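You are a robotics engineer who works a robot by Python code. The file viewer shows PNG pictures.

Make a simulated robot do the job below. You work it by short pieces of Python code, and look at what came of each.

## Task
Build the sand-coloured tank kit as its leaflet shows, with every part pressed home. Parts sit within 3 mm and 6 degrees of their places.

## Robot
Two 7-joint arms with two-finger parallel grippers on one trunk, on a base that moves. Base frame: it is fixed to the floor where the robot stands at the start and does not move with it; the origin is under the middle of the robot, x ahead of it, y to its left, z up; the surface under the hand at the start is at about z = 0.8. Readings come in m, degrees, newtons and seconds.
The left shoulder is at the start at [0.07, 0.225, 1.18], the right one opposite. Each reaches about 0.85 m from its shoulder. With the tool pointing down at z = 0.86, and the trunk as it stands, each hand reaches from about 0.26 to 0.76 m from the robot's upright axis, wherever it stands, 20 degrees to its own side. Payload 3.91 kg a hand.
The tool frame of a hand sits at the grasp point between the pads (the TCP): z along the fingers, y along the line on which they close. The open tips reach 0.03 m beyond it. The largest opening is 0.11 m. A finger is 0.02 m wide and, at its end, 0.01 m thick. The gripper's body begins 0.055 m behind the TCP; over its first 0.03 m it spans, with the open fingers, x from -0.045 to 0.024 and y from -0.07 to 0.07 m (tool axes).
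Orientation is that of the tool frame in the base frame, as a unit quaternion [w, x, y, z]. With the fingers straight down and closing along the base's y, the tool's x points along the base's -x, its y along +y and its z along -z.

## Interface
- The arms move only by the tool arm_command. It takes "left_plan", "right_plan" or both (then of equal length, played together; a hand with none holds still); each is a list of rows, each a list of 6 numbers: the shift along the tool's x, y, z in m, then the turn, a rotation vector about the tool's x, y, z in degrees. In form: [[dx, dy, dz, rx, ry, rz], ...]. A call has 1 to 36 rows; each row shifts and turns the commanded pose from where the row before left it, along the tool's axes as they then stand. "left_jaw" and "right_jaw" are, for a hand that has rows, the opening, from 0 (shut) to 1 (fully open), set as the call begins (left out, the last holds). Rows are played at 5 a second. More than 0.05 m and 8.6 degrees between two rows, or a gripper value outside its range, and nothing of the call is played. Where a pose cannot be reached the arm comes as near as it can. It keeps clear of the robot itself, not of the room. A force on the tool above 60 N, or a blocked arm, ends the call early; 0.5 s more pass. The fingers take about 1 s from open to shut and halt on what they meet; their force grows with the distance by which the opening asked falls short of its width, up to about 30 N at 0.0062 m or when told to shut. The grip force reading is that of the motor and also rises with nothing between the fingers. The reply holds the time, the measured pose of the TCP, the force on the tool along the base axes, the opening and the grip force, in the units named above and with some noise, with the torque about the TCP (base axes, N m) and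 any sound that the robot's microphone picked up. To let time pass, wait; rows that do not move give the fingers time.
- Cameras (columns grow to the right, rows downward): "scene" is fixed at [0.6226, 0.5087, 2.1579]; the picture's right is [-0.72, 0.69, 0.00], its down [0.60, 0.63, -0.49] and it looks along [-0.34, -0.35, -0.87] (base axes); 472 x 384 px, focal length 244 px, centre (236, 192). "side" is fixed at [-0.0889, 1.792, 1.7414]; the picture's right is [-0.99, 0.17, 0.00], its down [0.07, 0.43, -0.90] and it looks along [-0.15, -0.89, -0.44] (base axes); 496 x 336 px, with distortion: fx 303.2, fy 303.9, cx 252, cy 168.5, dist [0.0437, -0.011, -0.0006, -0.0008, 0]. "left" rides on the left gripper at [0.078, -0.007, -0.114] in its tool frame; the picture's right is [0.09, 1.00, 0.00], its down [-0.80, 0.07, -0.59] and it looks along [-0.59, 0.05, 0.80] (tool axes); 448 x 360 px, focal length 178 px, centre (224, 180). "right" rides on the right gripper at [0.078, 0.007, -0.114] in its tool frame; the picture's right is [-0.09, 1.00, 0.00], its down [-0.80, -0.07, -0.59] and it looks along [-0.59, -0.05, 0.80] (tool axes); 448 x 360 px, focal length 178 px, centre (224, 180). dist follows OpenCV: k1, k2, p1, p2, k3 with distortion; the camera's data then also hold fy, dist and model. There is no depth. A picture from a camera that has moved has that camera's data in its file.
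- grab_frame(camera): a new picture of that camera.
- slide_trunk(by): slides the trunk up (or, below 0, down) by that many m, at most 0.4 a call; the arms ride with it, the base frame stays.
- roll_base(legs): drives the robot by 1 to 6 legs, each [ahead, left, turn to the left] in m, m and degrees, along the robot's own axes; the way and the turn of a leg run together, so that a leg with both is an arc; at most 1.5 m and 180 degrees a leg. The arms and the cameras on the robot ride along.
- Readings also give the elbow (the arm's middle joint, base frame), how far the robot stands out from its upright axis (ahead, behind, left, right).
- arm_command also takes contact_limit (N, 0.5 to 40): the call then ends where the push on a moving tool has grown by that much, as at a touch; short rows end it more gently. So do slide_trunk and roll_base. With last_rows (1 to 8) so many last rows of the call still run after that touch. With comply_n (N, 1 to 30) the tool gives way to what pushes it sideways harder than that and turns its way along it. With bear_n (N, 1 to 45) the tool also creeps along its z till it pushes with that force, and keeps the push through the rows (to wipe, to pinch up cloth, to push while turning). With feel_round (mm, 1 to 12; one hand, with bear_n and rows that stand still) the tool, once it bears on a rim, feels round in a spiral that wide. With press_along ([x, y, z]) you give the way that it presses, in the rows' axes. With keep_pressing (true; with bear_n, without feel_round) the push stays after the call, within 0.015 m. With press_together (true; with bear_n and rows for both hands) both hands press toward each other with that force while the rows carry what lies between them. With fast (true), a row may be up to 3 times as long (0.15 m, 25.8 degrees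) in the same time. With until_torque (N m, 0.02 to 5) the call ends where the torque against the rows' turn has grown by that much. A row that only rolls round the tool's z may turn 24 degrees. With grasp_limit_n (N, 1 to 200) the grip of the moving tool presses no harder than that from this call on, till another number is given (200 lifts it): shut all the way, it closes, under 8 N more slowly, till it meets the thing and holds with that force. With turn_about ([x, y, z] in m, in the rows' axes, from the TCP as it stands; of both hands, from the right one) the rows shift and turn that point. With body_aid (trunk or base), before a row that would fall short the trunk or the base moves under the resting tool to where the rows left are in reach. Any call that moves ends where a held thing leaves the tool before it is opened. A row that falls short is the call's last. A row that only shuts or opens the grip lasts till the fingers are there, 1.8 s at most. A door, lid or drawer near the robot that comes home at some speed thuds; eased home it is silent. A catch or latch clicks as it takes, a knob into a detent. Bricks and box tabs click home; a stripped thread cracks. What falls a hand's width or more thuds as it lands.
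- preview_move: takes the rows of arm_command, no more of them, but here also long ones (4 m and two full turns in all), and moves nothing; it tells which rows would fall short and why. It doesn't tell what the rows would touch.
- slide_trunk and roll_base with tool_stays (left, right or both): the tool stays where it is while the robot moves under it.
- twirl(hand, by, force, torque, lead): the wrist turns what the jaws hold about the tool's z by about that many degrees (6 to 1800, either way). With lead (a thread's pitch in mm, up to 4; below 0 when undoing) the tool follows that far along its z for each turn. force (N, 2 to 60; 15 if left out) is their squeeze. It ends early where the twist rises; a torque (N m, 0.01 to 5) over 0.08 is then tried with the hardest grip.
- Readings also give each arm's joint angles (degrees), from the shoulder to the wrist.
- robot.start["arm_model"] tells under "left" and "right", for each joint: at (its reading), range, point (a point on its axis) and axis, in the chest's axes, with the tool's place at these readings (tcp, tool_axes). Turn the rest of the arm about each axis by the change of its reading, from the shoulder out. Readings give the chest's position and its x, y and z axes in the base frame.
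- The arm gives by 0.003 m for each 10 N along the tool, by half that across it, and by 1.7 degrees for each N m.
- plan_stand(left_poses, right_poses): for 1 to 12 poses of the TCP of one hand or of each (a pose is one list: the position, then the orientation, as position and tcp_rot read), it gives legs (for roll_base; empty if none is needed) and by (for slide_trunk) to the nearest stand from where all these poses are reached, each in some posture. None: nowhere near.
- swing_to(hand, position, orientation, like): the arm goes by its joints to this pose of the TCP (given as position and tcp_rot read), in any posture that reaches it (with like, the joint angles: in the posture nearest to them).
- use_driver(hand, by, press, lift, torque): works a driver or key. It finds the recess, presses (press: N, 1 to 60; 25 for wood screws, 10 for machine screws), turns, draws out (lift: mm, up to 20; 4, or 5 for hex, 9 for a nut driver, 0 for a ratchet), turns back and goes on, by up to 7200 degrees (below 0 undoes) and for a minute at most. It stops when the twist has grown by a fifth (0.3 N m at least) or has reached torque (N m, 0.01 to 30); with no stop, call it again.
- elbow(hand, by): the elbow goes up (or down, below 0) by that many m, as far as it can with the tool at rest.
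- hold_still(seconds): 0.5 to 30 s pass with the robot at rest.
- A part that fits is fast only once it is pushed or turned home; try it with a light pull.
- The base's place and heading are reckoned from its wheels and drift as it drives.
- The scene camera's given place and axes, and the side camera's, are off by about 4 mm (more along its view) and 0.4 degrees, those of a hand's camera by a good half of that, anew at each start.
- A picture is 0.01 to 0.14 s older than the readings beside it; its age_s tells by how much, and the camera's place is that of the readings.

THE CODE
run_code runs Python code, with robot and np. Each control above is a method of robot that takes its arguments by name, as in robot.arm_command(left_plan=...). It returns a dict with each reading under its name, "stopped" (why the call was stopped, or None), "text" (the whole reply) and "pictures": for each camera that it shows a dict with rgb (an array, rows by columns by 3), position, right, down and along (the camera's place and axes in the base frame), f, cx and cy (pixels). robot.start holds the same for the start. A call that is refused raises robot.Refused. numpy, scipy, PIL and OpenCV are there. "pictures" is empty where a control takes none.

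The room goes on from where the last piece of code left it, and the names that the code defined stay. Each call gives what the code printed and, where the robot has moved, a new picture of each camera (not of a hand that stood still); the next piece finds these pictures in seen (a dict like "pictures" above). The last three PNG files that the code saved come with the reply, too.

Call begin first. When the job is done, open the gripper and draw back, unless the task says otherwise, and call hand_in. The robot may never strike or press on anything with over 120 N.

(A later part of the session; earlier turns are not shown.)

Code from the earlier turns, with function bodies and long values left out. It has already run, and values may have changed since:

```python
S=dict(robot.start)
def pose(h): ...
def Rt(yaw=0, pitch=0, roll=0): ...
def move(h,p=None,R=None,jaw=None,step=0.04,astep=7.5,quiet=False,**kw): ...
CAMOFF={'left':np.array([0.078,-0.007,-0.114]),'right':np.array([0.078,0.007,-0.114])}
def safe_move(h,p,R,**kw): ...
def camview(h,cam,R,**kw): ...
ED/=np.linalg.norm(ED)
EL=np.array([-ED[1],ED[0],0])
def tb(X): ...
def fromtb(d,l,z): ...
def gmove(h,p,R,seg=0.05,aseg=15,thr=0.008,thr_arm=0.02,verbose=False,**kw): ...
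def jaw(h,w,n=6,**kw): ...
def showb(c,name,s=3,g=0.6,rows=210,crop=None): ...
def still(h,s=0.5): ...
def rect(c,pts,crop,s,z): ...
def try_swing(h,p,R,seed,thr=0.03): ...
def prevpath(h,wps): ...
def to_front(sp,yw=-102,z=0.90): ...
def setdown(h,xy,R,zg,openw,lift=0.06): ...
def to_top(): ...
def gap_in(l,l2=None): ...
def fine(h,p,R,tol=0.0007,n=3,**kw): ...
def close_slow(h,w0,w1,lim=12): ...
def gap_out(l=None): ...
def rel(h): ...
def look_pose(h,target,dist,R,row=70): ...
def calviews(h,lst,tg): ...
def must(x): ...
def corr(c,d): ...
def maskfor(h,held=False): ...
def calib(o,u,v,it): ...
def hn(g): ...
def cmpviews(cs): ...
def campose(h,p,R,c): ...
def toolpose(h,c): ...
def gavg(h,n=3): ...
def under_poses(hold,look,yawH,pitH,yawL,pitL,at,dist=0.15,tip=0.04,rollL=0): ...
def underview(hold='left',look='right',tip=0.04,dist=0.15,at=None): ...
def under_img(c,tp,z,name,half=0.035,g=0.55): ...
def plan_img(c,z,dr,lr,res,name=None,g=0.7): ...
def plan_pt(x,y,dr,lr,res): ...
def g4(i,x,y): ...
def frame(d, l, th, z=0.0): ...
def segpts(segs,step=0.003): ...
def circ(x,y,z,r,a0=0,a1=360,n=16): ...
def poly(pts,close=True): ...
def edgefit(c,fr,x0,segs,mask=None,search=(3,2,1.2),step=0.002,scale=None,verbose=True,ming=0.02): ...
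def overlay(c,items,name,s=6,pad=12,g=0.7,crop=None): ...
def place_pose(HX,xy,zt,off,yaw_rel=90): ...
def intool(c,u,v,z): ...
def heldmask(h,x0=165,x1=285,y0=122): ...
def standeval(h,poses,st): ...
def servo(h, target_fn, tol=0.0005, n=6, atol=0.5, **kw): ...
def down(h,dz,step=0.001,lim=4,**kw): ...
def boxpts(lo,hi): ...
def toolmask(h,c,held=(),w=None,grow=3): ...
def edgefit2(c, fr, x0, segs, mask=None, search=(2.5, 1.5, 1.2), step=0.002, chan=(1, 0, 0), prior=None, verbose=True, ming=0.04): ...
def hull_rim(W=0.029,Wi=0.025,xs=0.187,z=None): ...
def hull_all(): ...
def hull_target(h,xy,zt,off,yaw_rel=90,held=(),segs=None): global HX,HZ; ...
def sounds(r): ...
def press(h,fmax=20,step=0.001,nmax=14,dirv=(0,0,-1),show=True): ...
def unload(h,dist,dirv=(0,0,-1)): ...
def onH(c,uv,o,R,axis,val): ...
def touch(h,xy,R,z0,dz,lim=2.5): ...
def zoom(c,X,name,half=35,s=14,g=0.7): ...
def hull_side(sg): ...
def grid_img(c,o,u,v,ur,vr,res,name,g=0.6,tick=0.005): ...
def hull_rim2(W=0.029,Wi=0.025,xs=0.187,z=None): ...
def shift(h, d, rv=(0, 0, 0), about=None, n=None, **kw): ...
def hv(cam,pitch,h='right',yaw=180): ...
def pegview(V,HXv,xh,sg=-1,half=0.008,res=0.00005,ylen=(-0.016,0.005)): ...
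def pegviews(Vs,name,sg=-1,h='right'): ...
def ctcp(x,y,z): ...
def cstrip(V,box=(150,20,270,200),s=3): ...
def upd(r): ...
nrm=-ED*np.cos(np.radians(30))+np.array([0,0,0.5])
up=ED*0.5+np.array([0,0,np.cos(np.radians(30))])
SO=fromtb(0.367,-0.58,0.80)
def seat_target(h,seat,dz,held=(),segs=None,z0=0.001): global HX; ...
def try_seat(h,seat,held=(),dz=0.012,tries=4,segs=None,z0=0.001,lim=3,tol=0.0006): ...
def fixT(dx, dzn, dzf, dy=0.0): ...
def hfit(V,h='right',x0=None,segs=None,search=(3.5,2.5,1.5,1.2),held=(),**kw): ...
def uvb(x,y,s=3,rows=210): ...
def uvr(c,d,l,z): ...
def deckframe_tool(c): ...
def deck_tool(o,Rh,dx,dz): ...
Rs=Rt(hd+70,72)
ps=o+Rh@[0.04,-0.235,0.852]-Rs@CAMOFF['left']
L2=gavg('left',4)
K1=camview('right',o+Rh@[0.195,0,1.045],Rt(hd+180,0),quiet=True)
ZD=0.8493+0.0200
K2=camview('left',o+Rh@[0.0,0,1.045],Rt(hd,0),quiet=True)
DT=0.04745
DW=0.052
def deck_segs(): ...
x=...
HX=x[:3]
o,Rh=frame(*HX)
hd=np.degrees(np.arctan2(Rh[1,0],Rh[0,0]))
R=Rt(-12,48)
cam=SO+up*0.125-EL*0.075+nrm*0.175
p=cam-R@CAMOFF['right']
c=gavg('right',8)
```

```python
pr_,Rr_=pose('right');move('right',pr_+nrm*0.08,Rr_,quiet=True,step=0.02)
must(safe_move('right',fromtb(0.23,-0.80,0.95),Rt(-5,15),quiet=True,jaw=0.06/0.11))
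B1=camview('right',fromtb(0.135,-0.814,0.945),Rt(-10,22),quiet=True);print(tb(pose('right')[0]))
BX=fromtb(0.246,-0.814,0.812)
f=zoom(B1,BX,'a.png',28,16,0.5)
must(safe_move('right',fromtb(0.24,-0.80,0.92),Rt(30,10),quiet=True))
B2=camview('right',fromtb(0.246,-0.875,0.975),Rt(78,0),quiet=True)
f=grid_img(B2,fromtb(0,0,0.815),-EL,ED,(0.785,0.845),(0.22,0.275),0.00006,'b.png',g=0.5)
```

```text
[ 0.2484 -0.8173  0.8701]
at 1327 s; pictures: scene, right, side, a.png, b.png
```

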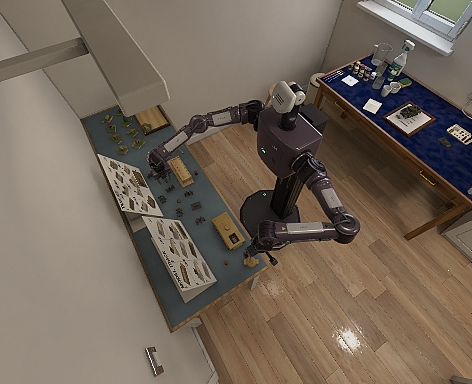

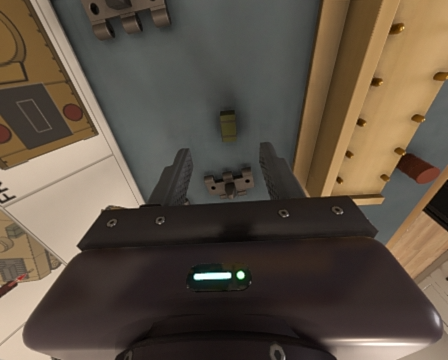

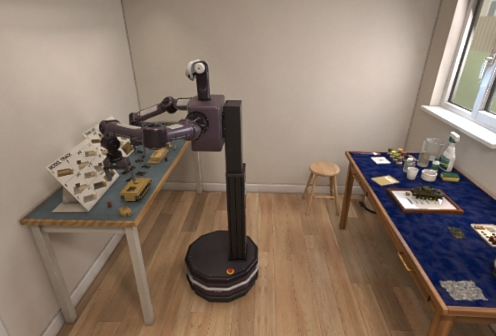

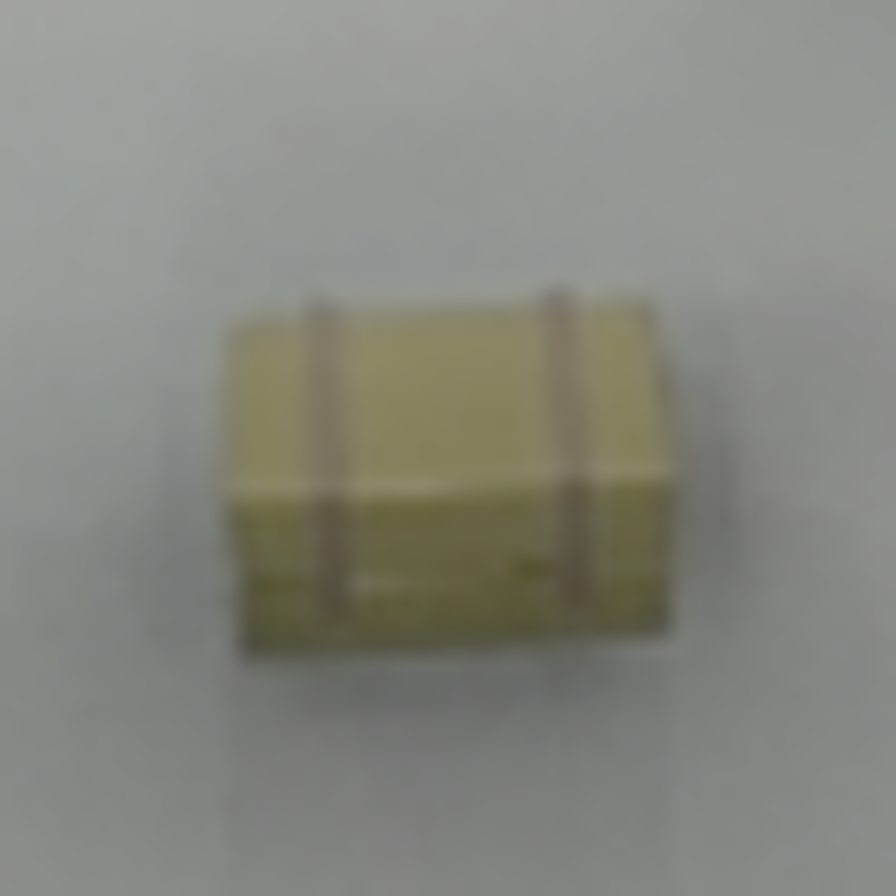

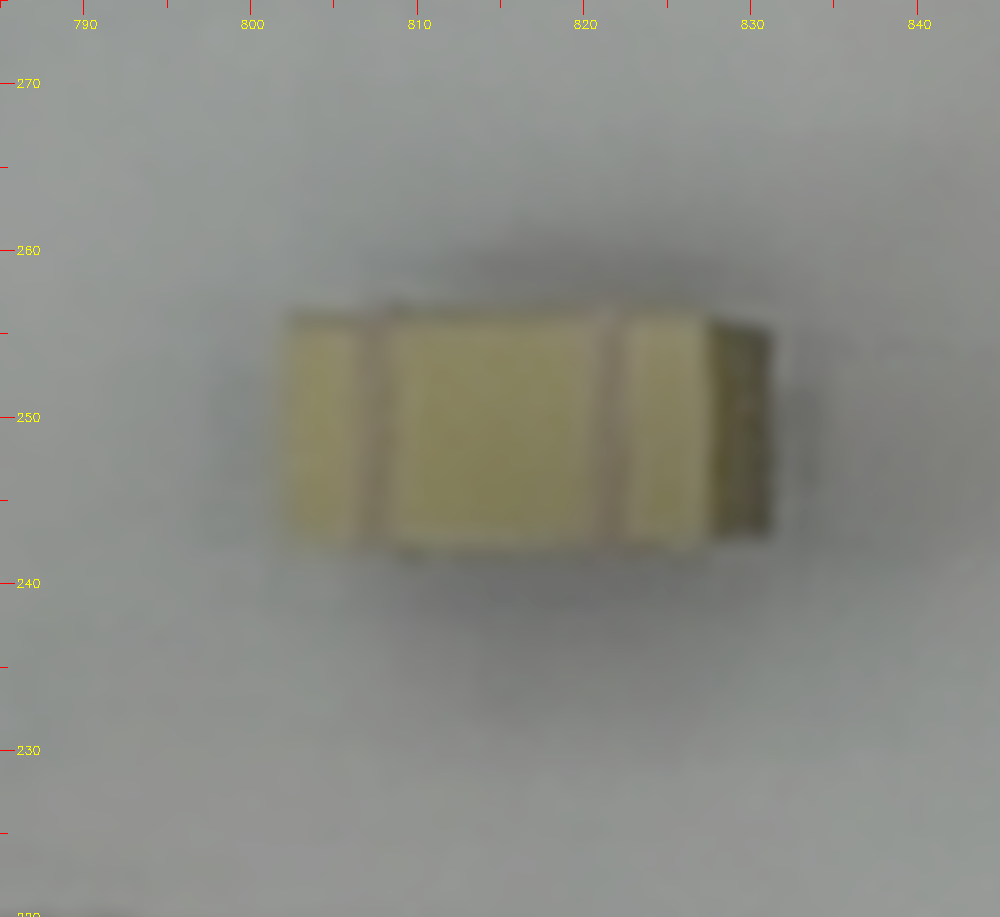

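```python
R=Rt(78.7,0);p=fromtb(0.249,-0.8150,0.8345)
move('right',p+[0,0,0.02],R,jaw=0.03/0.11,quiet=True,step=0.02);fine('right',p+[0,0,0.02],R)
move('right',p,R,step=0.003,quiet=True,contact_limit=3);fine('right',p,R)
jaw('right',0,9,grasp_limit_n=15);still('right',0.7);zbox=pose('right')[0][2];cb0=gavg('right',3);print(zbox,tb(cb0['tool'][0]))
move('right',p+[0,0,0.10],R,step=0.02,quiet=True)
must(safe_move('right',fromtb(0.18,-0.68,1.05),R,quiet=True))
c,tp,back=underview('right','left',tip=0.035,at=fromtb(0.12,-0.42,1.08))
showb(c,'a.png',3,0.5);under_img(c,tp,0.0345,'b.png',0.025,0.45)
```

```text
at [ 0.2506 -0.8143  0.8549] err [1.7 0.3 0.4] [-0.  -0.3 -0.1]
  at [ 0.2491 -0.8165  0.8338] err [-0.2 -1.5 -0.7] [ 0.1 -0.1  0.3]
right t 1337.4 p [0.3639, -0.4329, 0.8338] F [-0.5, -0.2, 1.0] M [-0.02, 0.01, -0.01] w 0.0137 gf 14.9 j [81.4, 21.9, -134.8, 24.3, -56.9, 37.6, 16.3] | stopped: None
   >> right joints allow a turn about the tool's z of: [160.0, -200.0]
  still right [ 0.2492 -0.8165  0.8338] F [-1.0, -0.1, 0.3] M [-0.03, -0.01, 0.0] w 0.0137
0.8338 [ 0.2484 -0.8156  0.8318]
at 1349 s; pictures: scene, right, left, side, a.png, b.png
```

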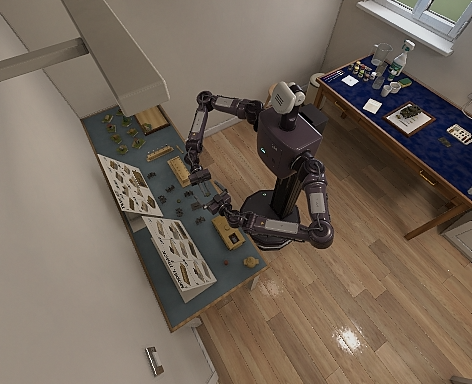

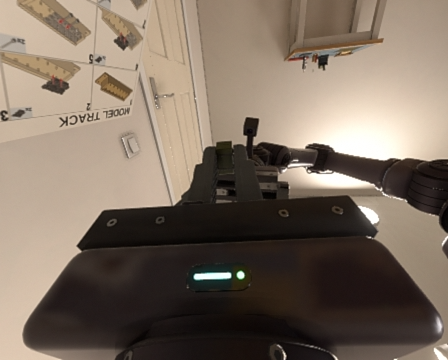

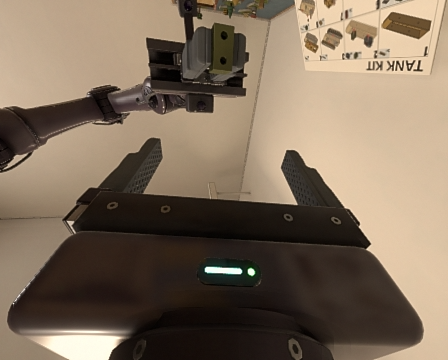

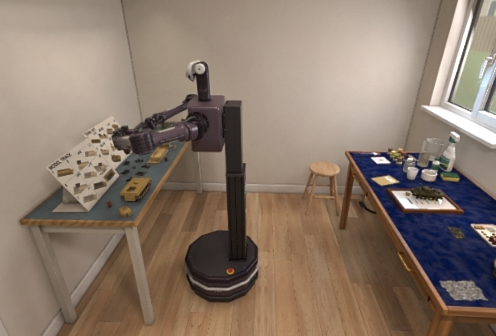

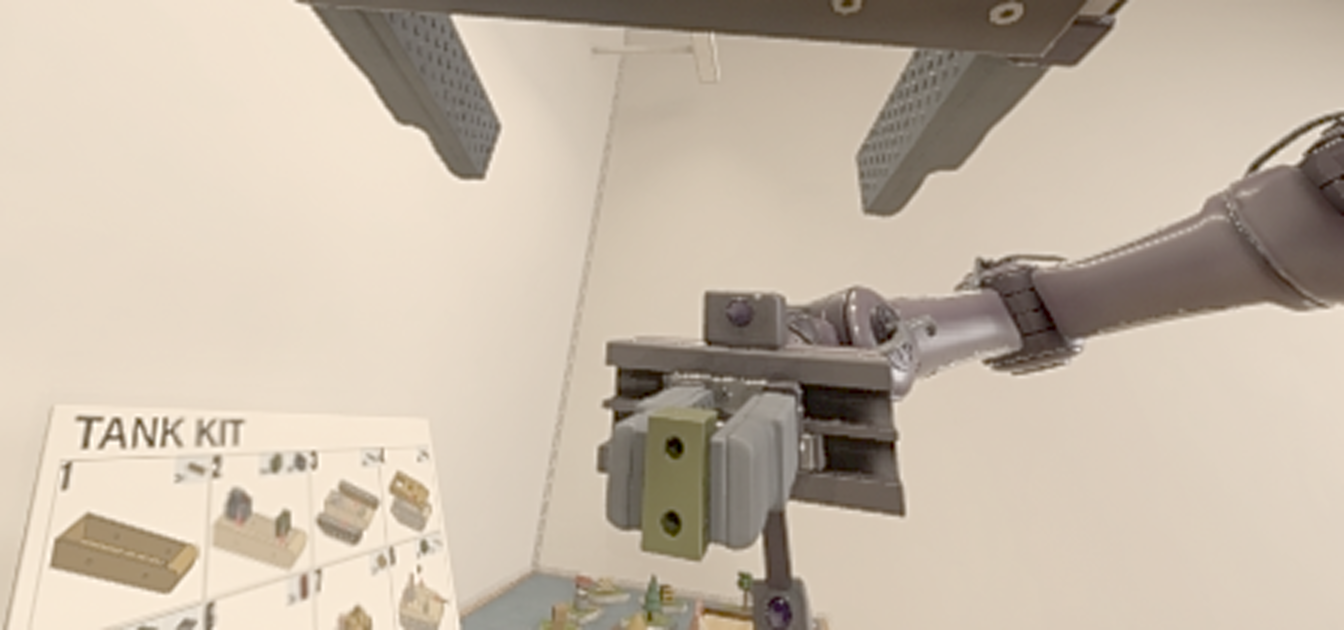

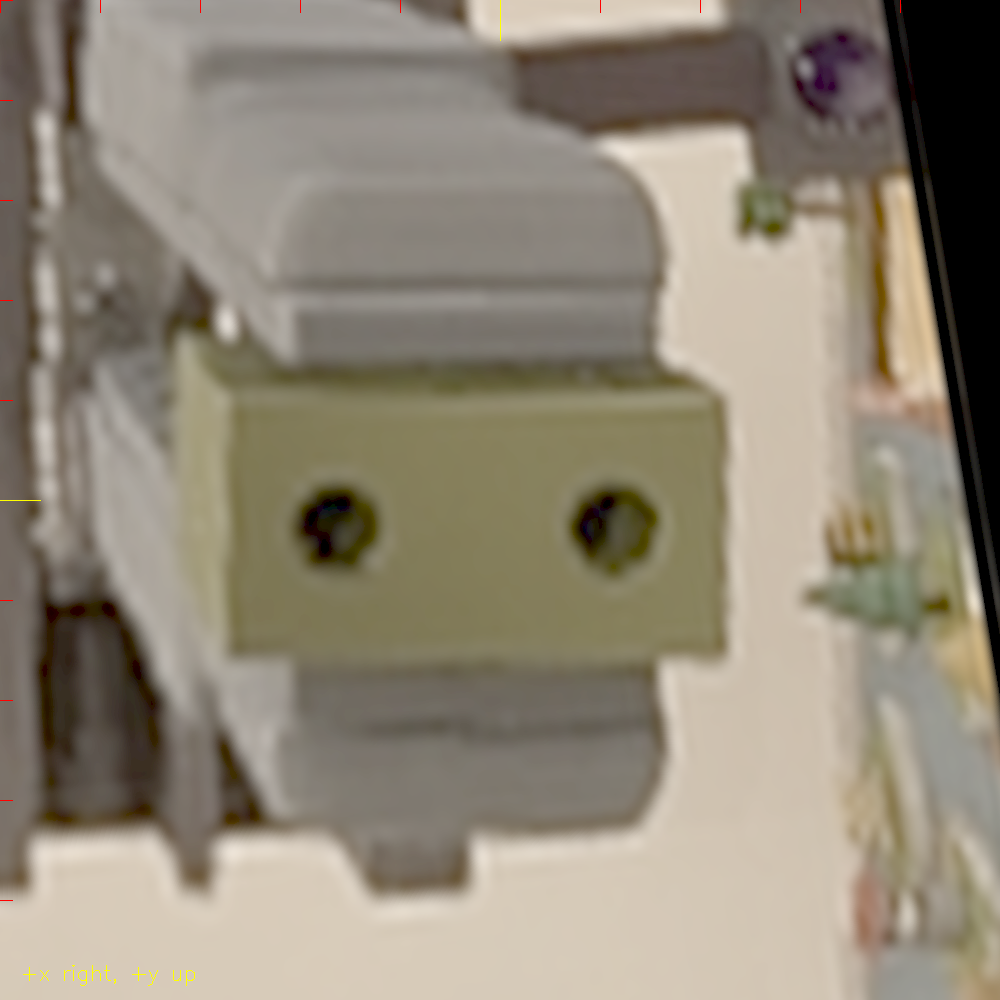

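```python
must(safe_move('left',*back,quiet=True))
must(safe_move('left',fromtb(0.06,-0.08,1.03),Rt(-102,20),quiet=True))
must(safe_move('right',fromtb(0.08,-0.45,1.02),Rt(hd+180,0),quiet=True))
R=Rt(hd+180,0);p=o+Rh@[0.120,-0.0364,ZD+0.034+0.022]
must(safe_move('right',p,R,quiet=True,step=0.02));upd(robot.hold_still(seconds=0.5))
c=gavg('right',8);hb=[((-0.014,-0.008,0.017),(0.014,0.008,0.035))]
def dfit(c,h,held=(),x0=None,segs=None,search=(3,2,1.5,1.2),**kw):
    x0=[*HX,0.0] if x0 is None else x0
    return edgefit2(c,frame,x0,segs or deck_segs(),toolmask(h,c,held,grow=1),search=search,prior=[0.004,0.004,3,0.003],**kw)
x=dfit(c,'right',hb);oo,R_=frame(*x)
overlay(c,[((oo,R_),deck_segs()+circ(0.1437,-0.0364,ZD,0.0017,n=8)+circ(0.1576,-0.0364,ZD,0.0017,n=8),(255,0,0))],'a.png',None,crop=(100,0,300,210))
f=grid_img(c,oo+[0,0,ZD],R_[:,0],R_[:,1],(0.13,0.175),(-0.055,-0.02),0.00005,'b.png');print(R_.T@(c['position']-oo))
p1,R1=c['tool'];f=grid_img(c,p1+R1[:,2]*0.0185,R1[:,0],-R1[:,1],(-0.02,0.03),(-0.018,0.018),0.00005,'c.png',g=0.45)
```

```text
fit [  0.0932  -0.1827 -90.6862   0.0001] n 123 / 373 rms px 0.25
[ 0.1998 -0.0392  1.0381]
at 1360 s; pictures: scene, right, left, side, a.png, b.png, c.png
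```

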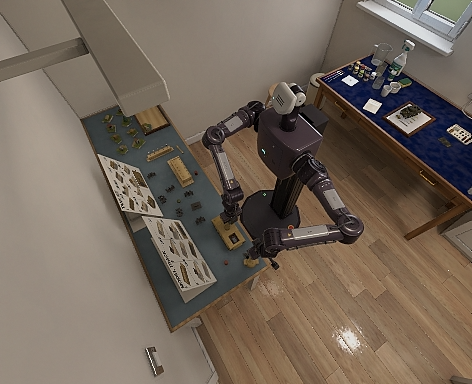

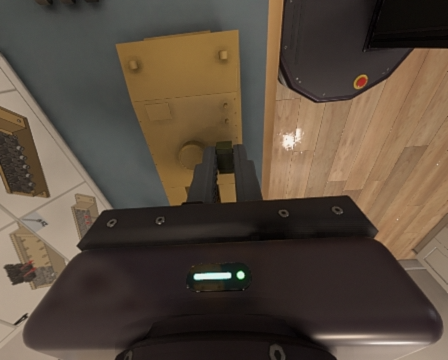

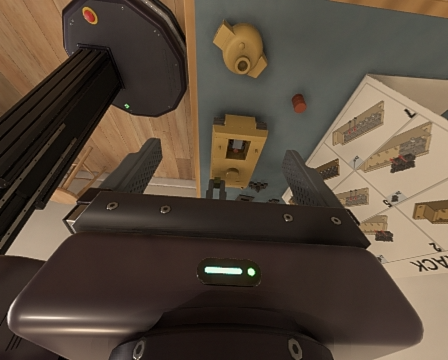

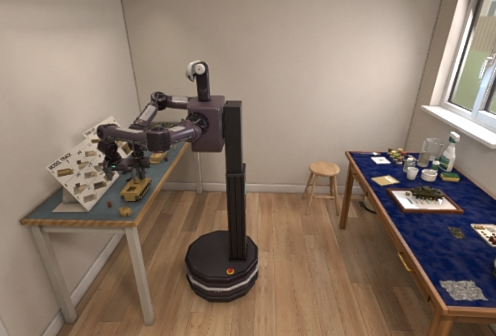

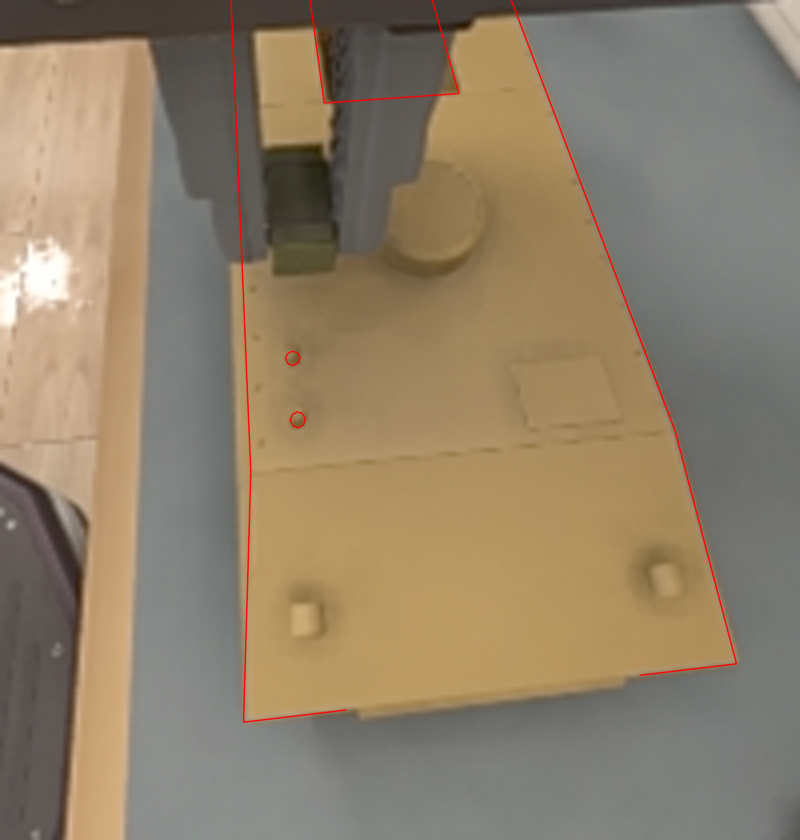

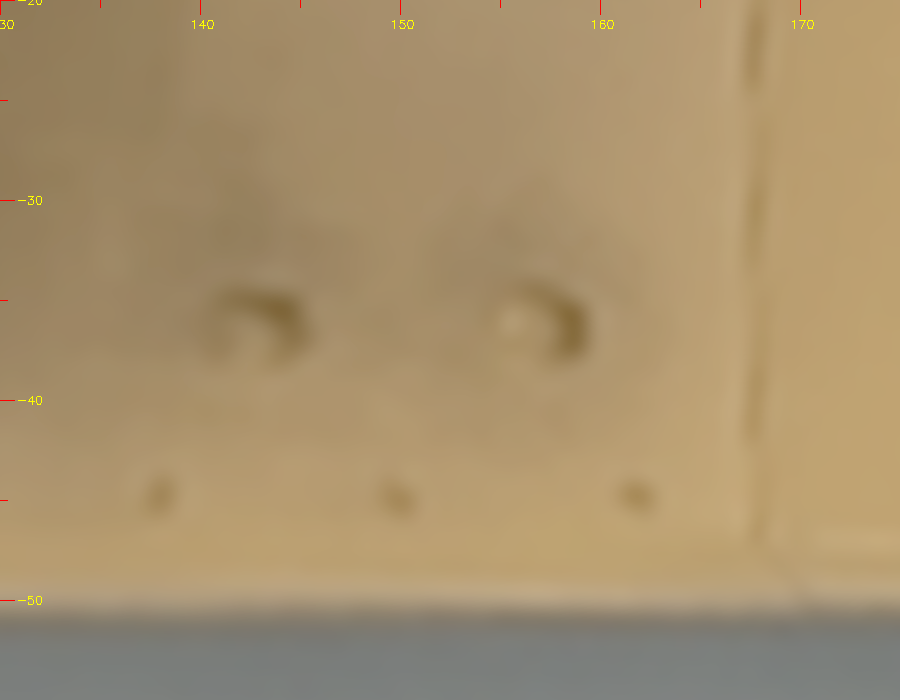

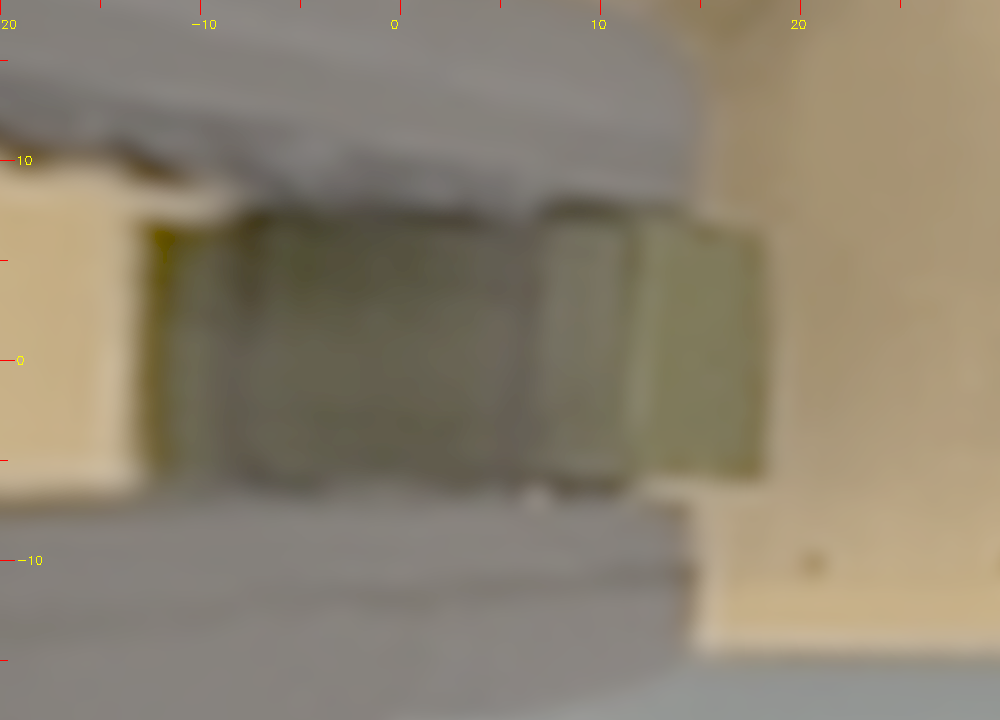

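```python
def deck_segs2(near='bot',far='top',x0=0.0):
    z=ZD;zb=0.8493;s=[]
    s+=poly([(0.2097,DW,zb),(0.1676,DT,z),(x0,DT,z)],False) if far=='top' else [((0.2097,DW,zb),(x0,DW,zb))]
    s+=poly([(x0,-DT,z),(0.1676,-DT,z),(0.2097,-DW,zb)],False) if near=='top' else [((x0,-DW,zb),(0.2097,-DW,zb))]
    s+=[((0.2097,-DW,zb),(0.2097,-0.032,zb)),((0.2097,0.032,zb),(0.2097,DW,zb))]*3
    s+=poly([(0.01225,-0.0207,z),(0.01225,0.0207,z),(0.0677,0.0207,z),(0.0677,-0.0207,z)])
    return s
x=dfit(c,'right',hb,segs=deck_segs2());oo,R_=frame(*x);HX=x[:3]
f=grid_img(c,oo+[0,0,ZD],R_[:,0],R_[:,1],(0.13,0.175),(-0.055,-0.02),0.00005,'b.png')
def seat_target(h,seat,dz,held=(),segs=None,z0=0.0):
    def fn(c):
        global HX
        x=dfit(c,h,held,x0=[*HX,z0],segs=segs)
        if np.abs(x[:2]-HX[:2]).max()>0.004: raise RuntimeError('fit jumped')
        HX=x[:3];oo,R_=frame(*x);c['hx']=x
        return oo+R_@seat[0]+[0,0,dz],R_@seat[1]
    return fn
RD=np.diag([1.,-1,-1])
seatB=(np.array([0.1513,-0.0372,ZD+0.033]),RD)
c,ok=servo('right',seat_target('right',seatB,0.015,hb,deck_segs2()),tol=0.0006,n=6,contact_limit=3)
oo,R_=frame(*c['hx'])
overlay(c,[((oo,R_),deck_segs2()+circ(0.1438,-0.0364,ZD,0.0018,n=8)+circ(0.1577,-0.0364,ZD,0.0018,n=8),(255,0,0))],'a.png',None,crop=(100,40,300,210))
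```

```text
fit [  0.0935  -0.1828 -90.6631  -0.0005] n 190 / 358 rms px 0.18
fit [  0.0935  -0.1828 -90.6704  -0.0005] n 190 / 358 rms px 0.18
   servo err mm [30.6  3.3  7.2] deg [-0.15  0.03 -0.13]
fit [  0.0932  -0.1827 -90.708   -0.0003] n 149 / 358 rms px 0.16
   servo err mm [0.3 0.  1.1] deg [-0.15  0.08 -0.11]
at 1362 s; pictures: scene, right, side, b.png, a.png
```

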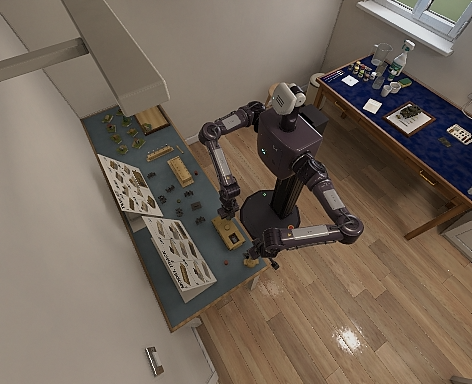

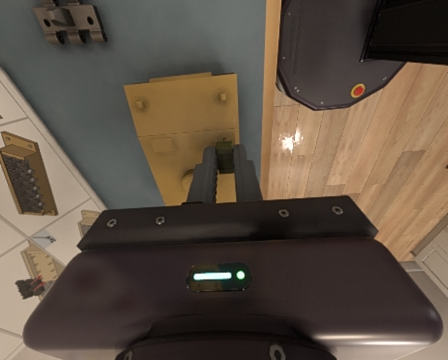

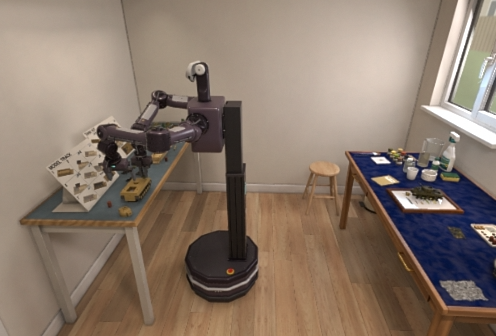

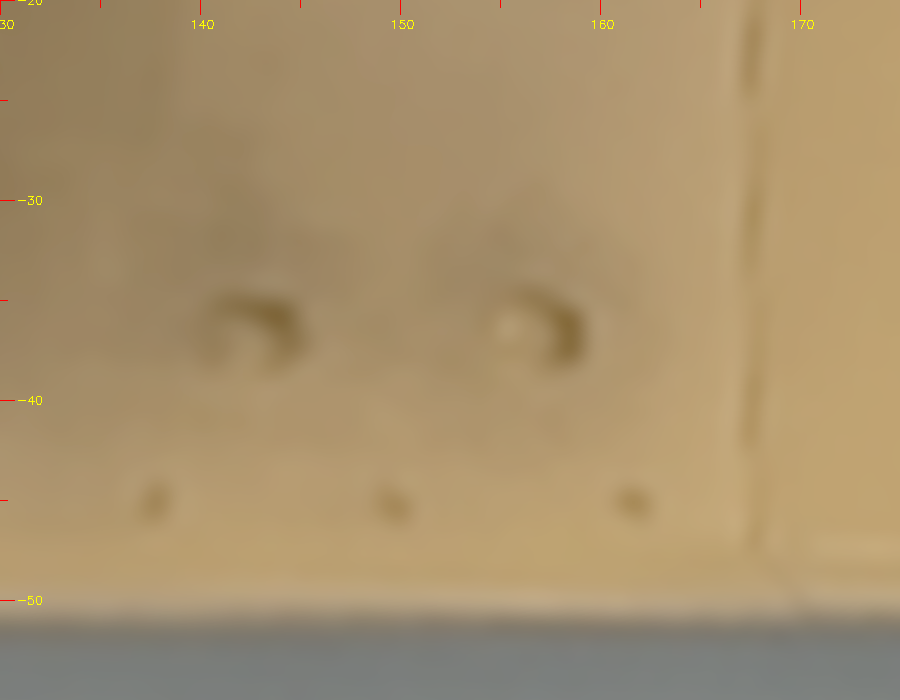

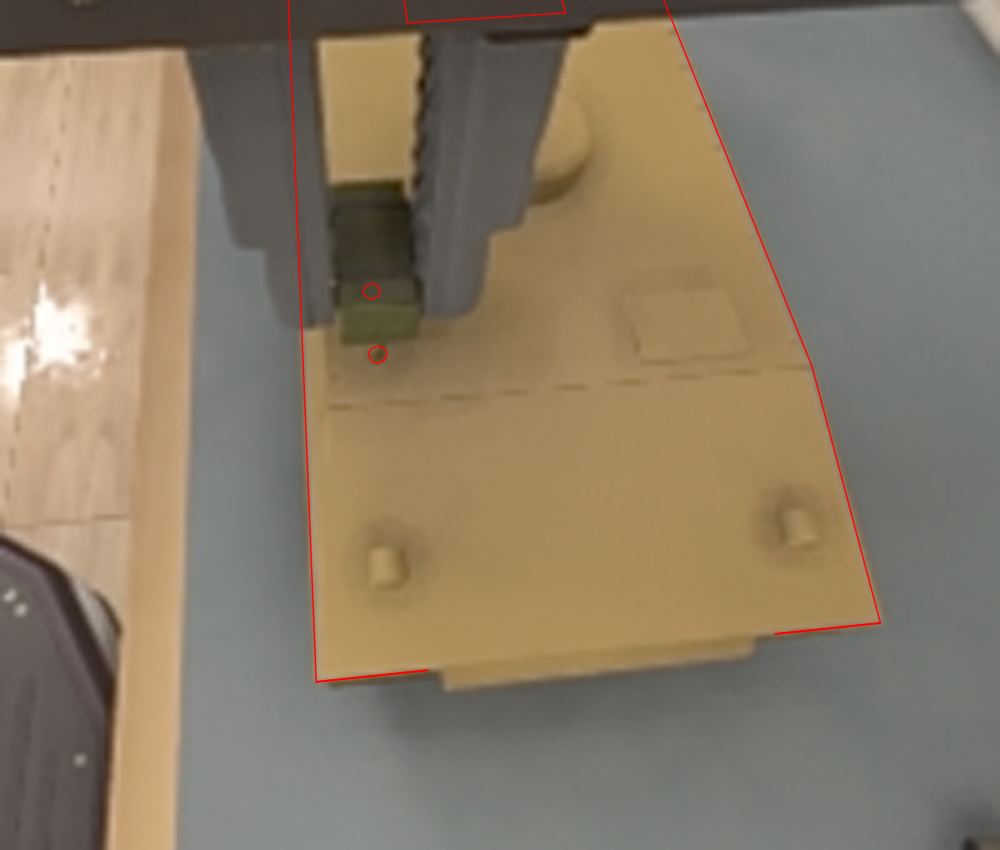

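```python
def try_seat(h,seat,held=(),dz=0.012,tries=4,segs=None,z0=0.0,lim=2.5,tol=0.0006,okz=0.002):
    for k in range(tries):
        c,ok=servo(h,seat_target(h,seat,dz,held,segs,z0),tol=tol,n=6,contact_limit=3)
        r=down(h,dz+0.004,0.0007,lim)
        c=gavg(h);x=dfit(c,h,held,x0=[*HX,z0],segs=segs);oo,R_=frame(*x)
        e=R_.T@(c['tool'][0]-oo)-seat[0];print('  -> off seat mm',(e*1000).round(1))
        if e[2]<okz: return True
        if k<tries-1: shift(h,[0,0,max(0.002,dz-e[2])])
    return False
seatB=(np.array([0.1511,-0.0374,ZD+0.033]),RD)
print(try_seat('right',seatB,hb,dz=0.008,tries=3,segs=deck_segs2()))
c=gavg('right');overlay(c,[],'a.png',6,crop=(130,80,300,210))
```

```text
fit [  0.0932  -0.1827 -90.6875  -0.0002] n 149 / 358 rms px 0.16
   servo err mm [0.2 0.3 8. ] deg [-0.15  0.08 -0.14]
fit [  0.0933  -0.1823 -90.6522  -0.0006] n 143 / 358 rms px 0.16
   servo err mm [ 0.  -0.3  0.7] deg [ 0.25 -0.48 -0.14]
down -> [ 0.0541 -0.3346  0.9076] F [-0.4, 0.1, -0.2] M [0.05, 0.0, 0.0] w 0.0137 STOP []
fit [  0.0946  -0.1831 -90.5762  -0.0026] n 140 / 358 rms px 0.18
  -> off seat mm [ 0.4 -0.2  5.5]
fit [  0.0939  -0.181  -90.7213  -0.0002] n 143 / 358 rms px 0.16
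   servo err mm [-0.2 -0.2  0.7] deg [ 0.15 -0.5  -0.14]
down -> [ 0.0548 -0.3353  0.9031] F [-0.5, -0.5, -0.2] M [0.02, -0.01, 0.02] w 0.0137 STOP []
fit [  0.0939  -0.1809 -90.9009  -0.0001] n 138 / 358 rms px 0.17
  -> off seat mm [0.5 0.2 0.7]
True
at 1370 s; pictures: scene, right, side, a.png
```

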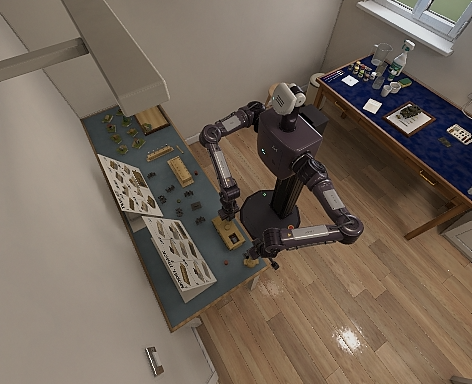

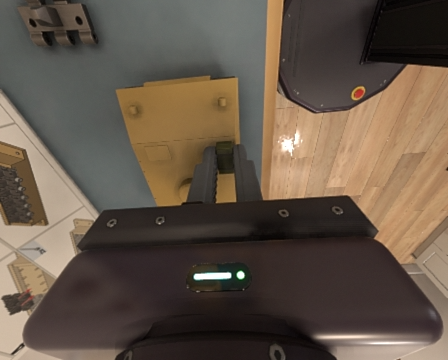

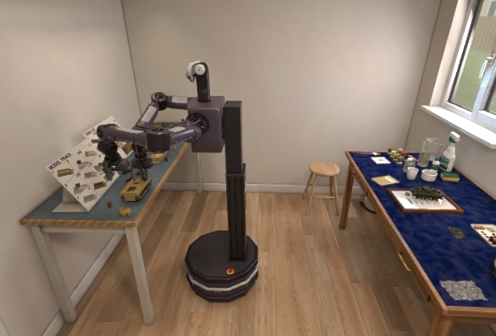

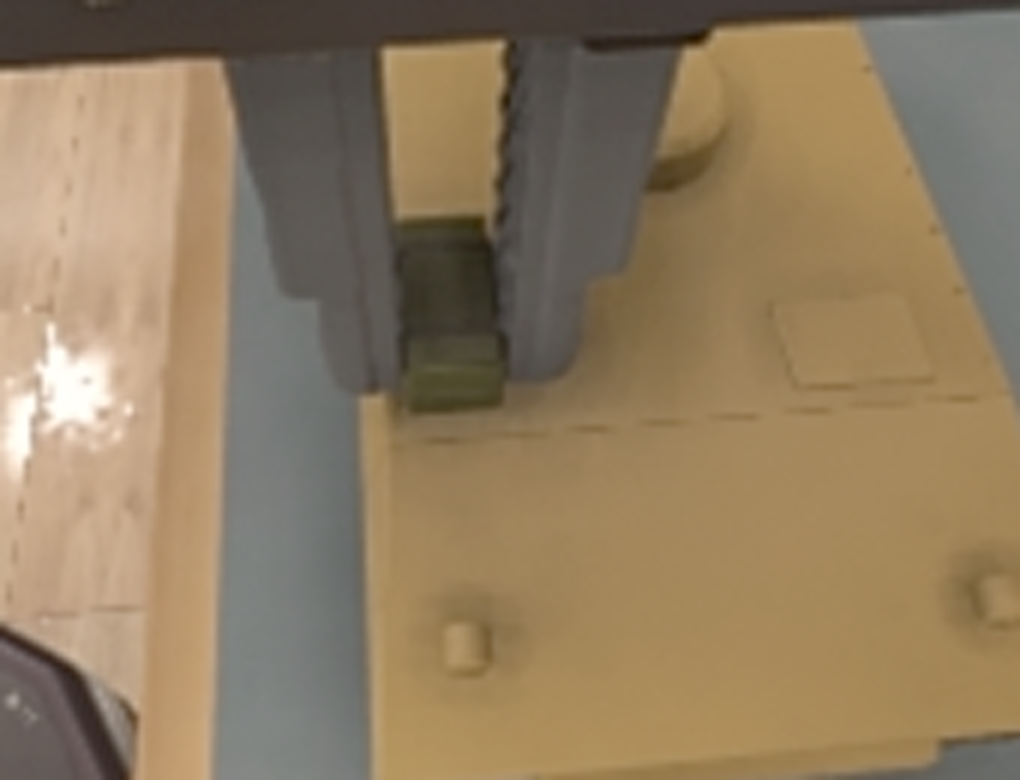

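```python
tot=press('right',4,0.0007,7)
c=gavg('right');x=dfit(c,'right',hb,segs=deck_segs2());oo,R_=frame(*x);print((R_.T@(c['tool'][0]-oo)-seatB[0])*1000)
```

```text
[ 0.0546 -0.3348  0.903 ] F [0.4, -1.7, 2.2] M [0.01, -0.06, 0.01] w 0.0137 []
   [ 0.0547 -0.3348  0.9029] F [-0.9, -0.6, 3.5] M [0.01, 0.01, 0.0] w 0.0137 []
   [ 0.0538 -0.3337  0.9033] F [-0.8, -1.9, 4.5] M [0.01, 0.02, 0.07] w 0.0137 []
fit [  0.094   -0.1808 -90.9137  -0.0002] n 138 / 358 rms px 0.18
[0.0621 0.0335 0.6229]
at 1373 s; pictures: scene, side
```

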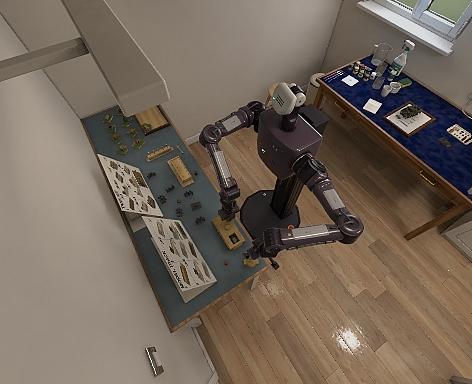

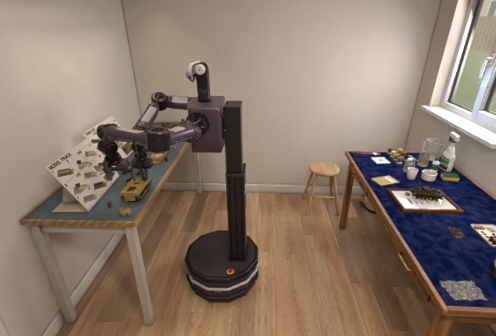

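```python
for i in range(6):
    t=press('right',100,0.001,1);tot+=t
    if pose('right')[0][2]<0.9015 or S['right_force'][2]>13: break
c=gavg('right');x=dfit(c,'right',hb,segs=deck_segs2());oo,R_=frame(*x);print((R_.T@(c['tool'][0]-oo)-seatB[0])*1000)
unload('right',tot)
jaw('right',0.022,5)
move('right',pose('right')[0]+[0,0,0.04],pose('right')[1],step=0.01,quiet=True)
jaw('right',0.06,3)
c=gavg('right',6);x=dfit(c,'right',segs=deck_segs2());oo,R_=frame(*x)
def boxsegs(cx,cy,z0,lx,ly,hh):
    P=[(cx-lx/2,cy-ly/2),(cx+lx/2,cy-ly/2),(cx+lx/2,cy+ly/2),(cx-lx/2,cy+ly/2)]
    return poly([(*q,z0) for q in P])+poly([(*q,z0+hh) for q in P])
overlay(c,[((oo,R_),boxsegs(0.1506,-0.0366,ZD,0.0252,0.0138,0.015),(255,0,0))],'a.png',12,pad=25)
```

```text
[ 0.0537 -0.3339  0.9032] F [0.3, -0.6, 6.6] M [0.04, -0.04, 0.0] w 0.0137 []
   [ 0.0537 -0.3339  0.9032] F [0.2, -0.8, 9.3] M [0.08, -0.03, 0.01] w 0.0137 []
   [ 0.0539 -0.3339  0.9031] F [-2.3, 0.1, 10.9] M [0.02, 0.03, -0.03] w 0.0137 []
   [ 0.0538 -0.3339  0.903 ] F [-1.0, -1.1, 13.0] M [-0.02, 0.05, 0.0] w 0.0137 []
   [ 0.0539 -0.3338  0.9029] F [-1.0, -0.8, 15.7] M [-0.01, 0.02, 0.0] w 0.0137 []
fit [  0.0928  -0.1817 -90.942    0.0003] n 138 / 358 rms px 0.18
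[ 0.2137 -0.0371  0.2789]
  unloaded [ 0.0541 -0.3339  0.9032] F [0.3, 1.3, 2.2] []
right t 1380.3 p [0.2731, 0.0795, 0.903] F [0.0, 0.2, 0.4] M [0.0, -0.02, -0.03] w 0.0219 gf 0.1 j [99.3, -5.3, -115.9, 83.4, -64.5, 12.1, 89.9] | stopped: None
   >> right joints allow a turn about the tool's z of: [90.0, -140.0]
right t 1383.1 p [0.2738, 0.0799, 0.9412] F [0.0, -0.5, -0.1] M [-0.01, 0.0, -0.01] w 0.0602 gf 0.1 j [103.1, -3.9, -112.2, 85.6, -68.0, 14.8, 90.3] | stopped: None
   >> right joints allow a turn about the tool's z of: [90.0, -160.0]
fit [  0.0925  -0.1814 -90.7462   0.0001] n 204 / 358 rms px 0.19
at 1383 s; pictures: scene, right, side, a.png
```

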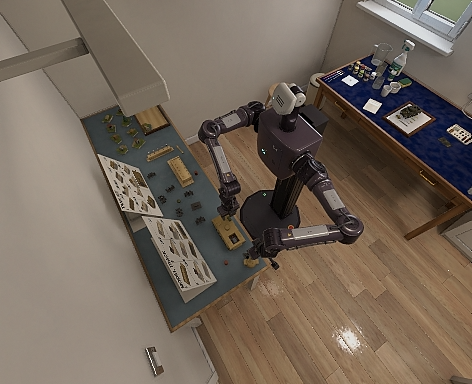

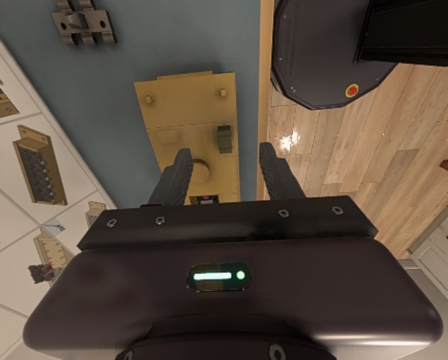

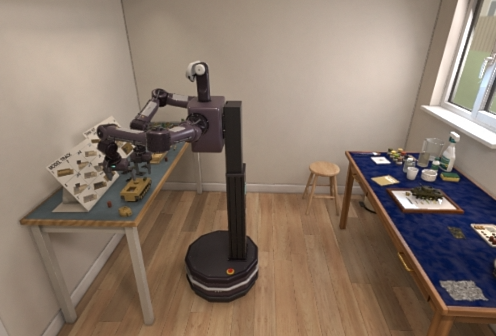

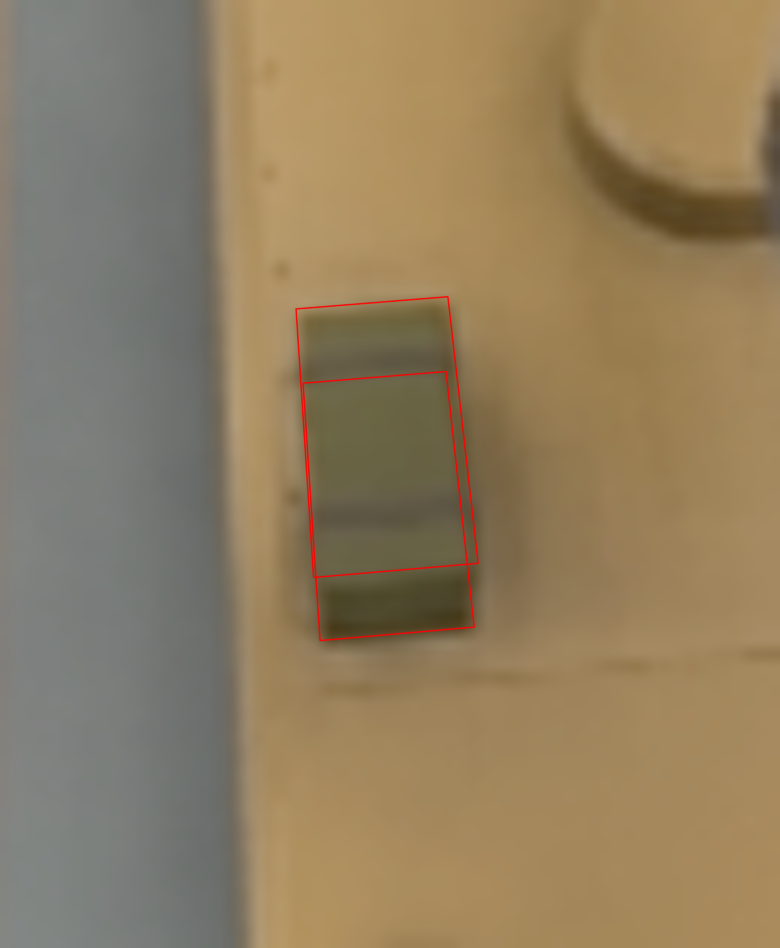

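```python
HX=x[:3]
must(safe_move('right',fromtb(0.14,-0.52,0.96),Rt(60,0),quiet=True))
G1=camview('right',fromtb(0.167,-0.60,0.985),Rt(78,0),quiet=True)
must(safe_move('right',fromtb(0.16,-0.54,0.92),Rt(30,20),quiet=True))
G2=camview('right',fromtb(0.03,-0.543,0.875),Rt(-8,50),quiet=True);print(tb(pose('right')[0]))
f=grid_img(G1,fromtb(0,0,0.808),-EL,ED,(0.50,0.59),(0.125,0.215),0.0001,'a.png',g=0.5)
f=zoom(G2,fromtb(0.167,-0.543,0.81),'b.png',45,12,0.5)
```

```text
[ 0.1656 -0.5418  0.8619]
at 1390 s; pictures: scene, right, side, a.png, b.png
```

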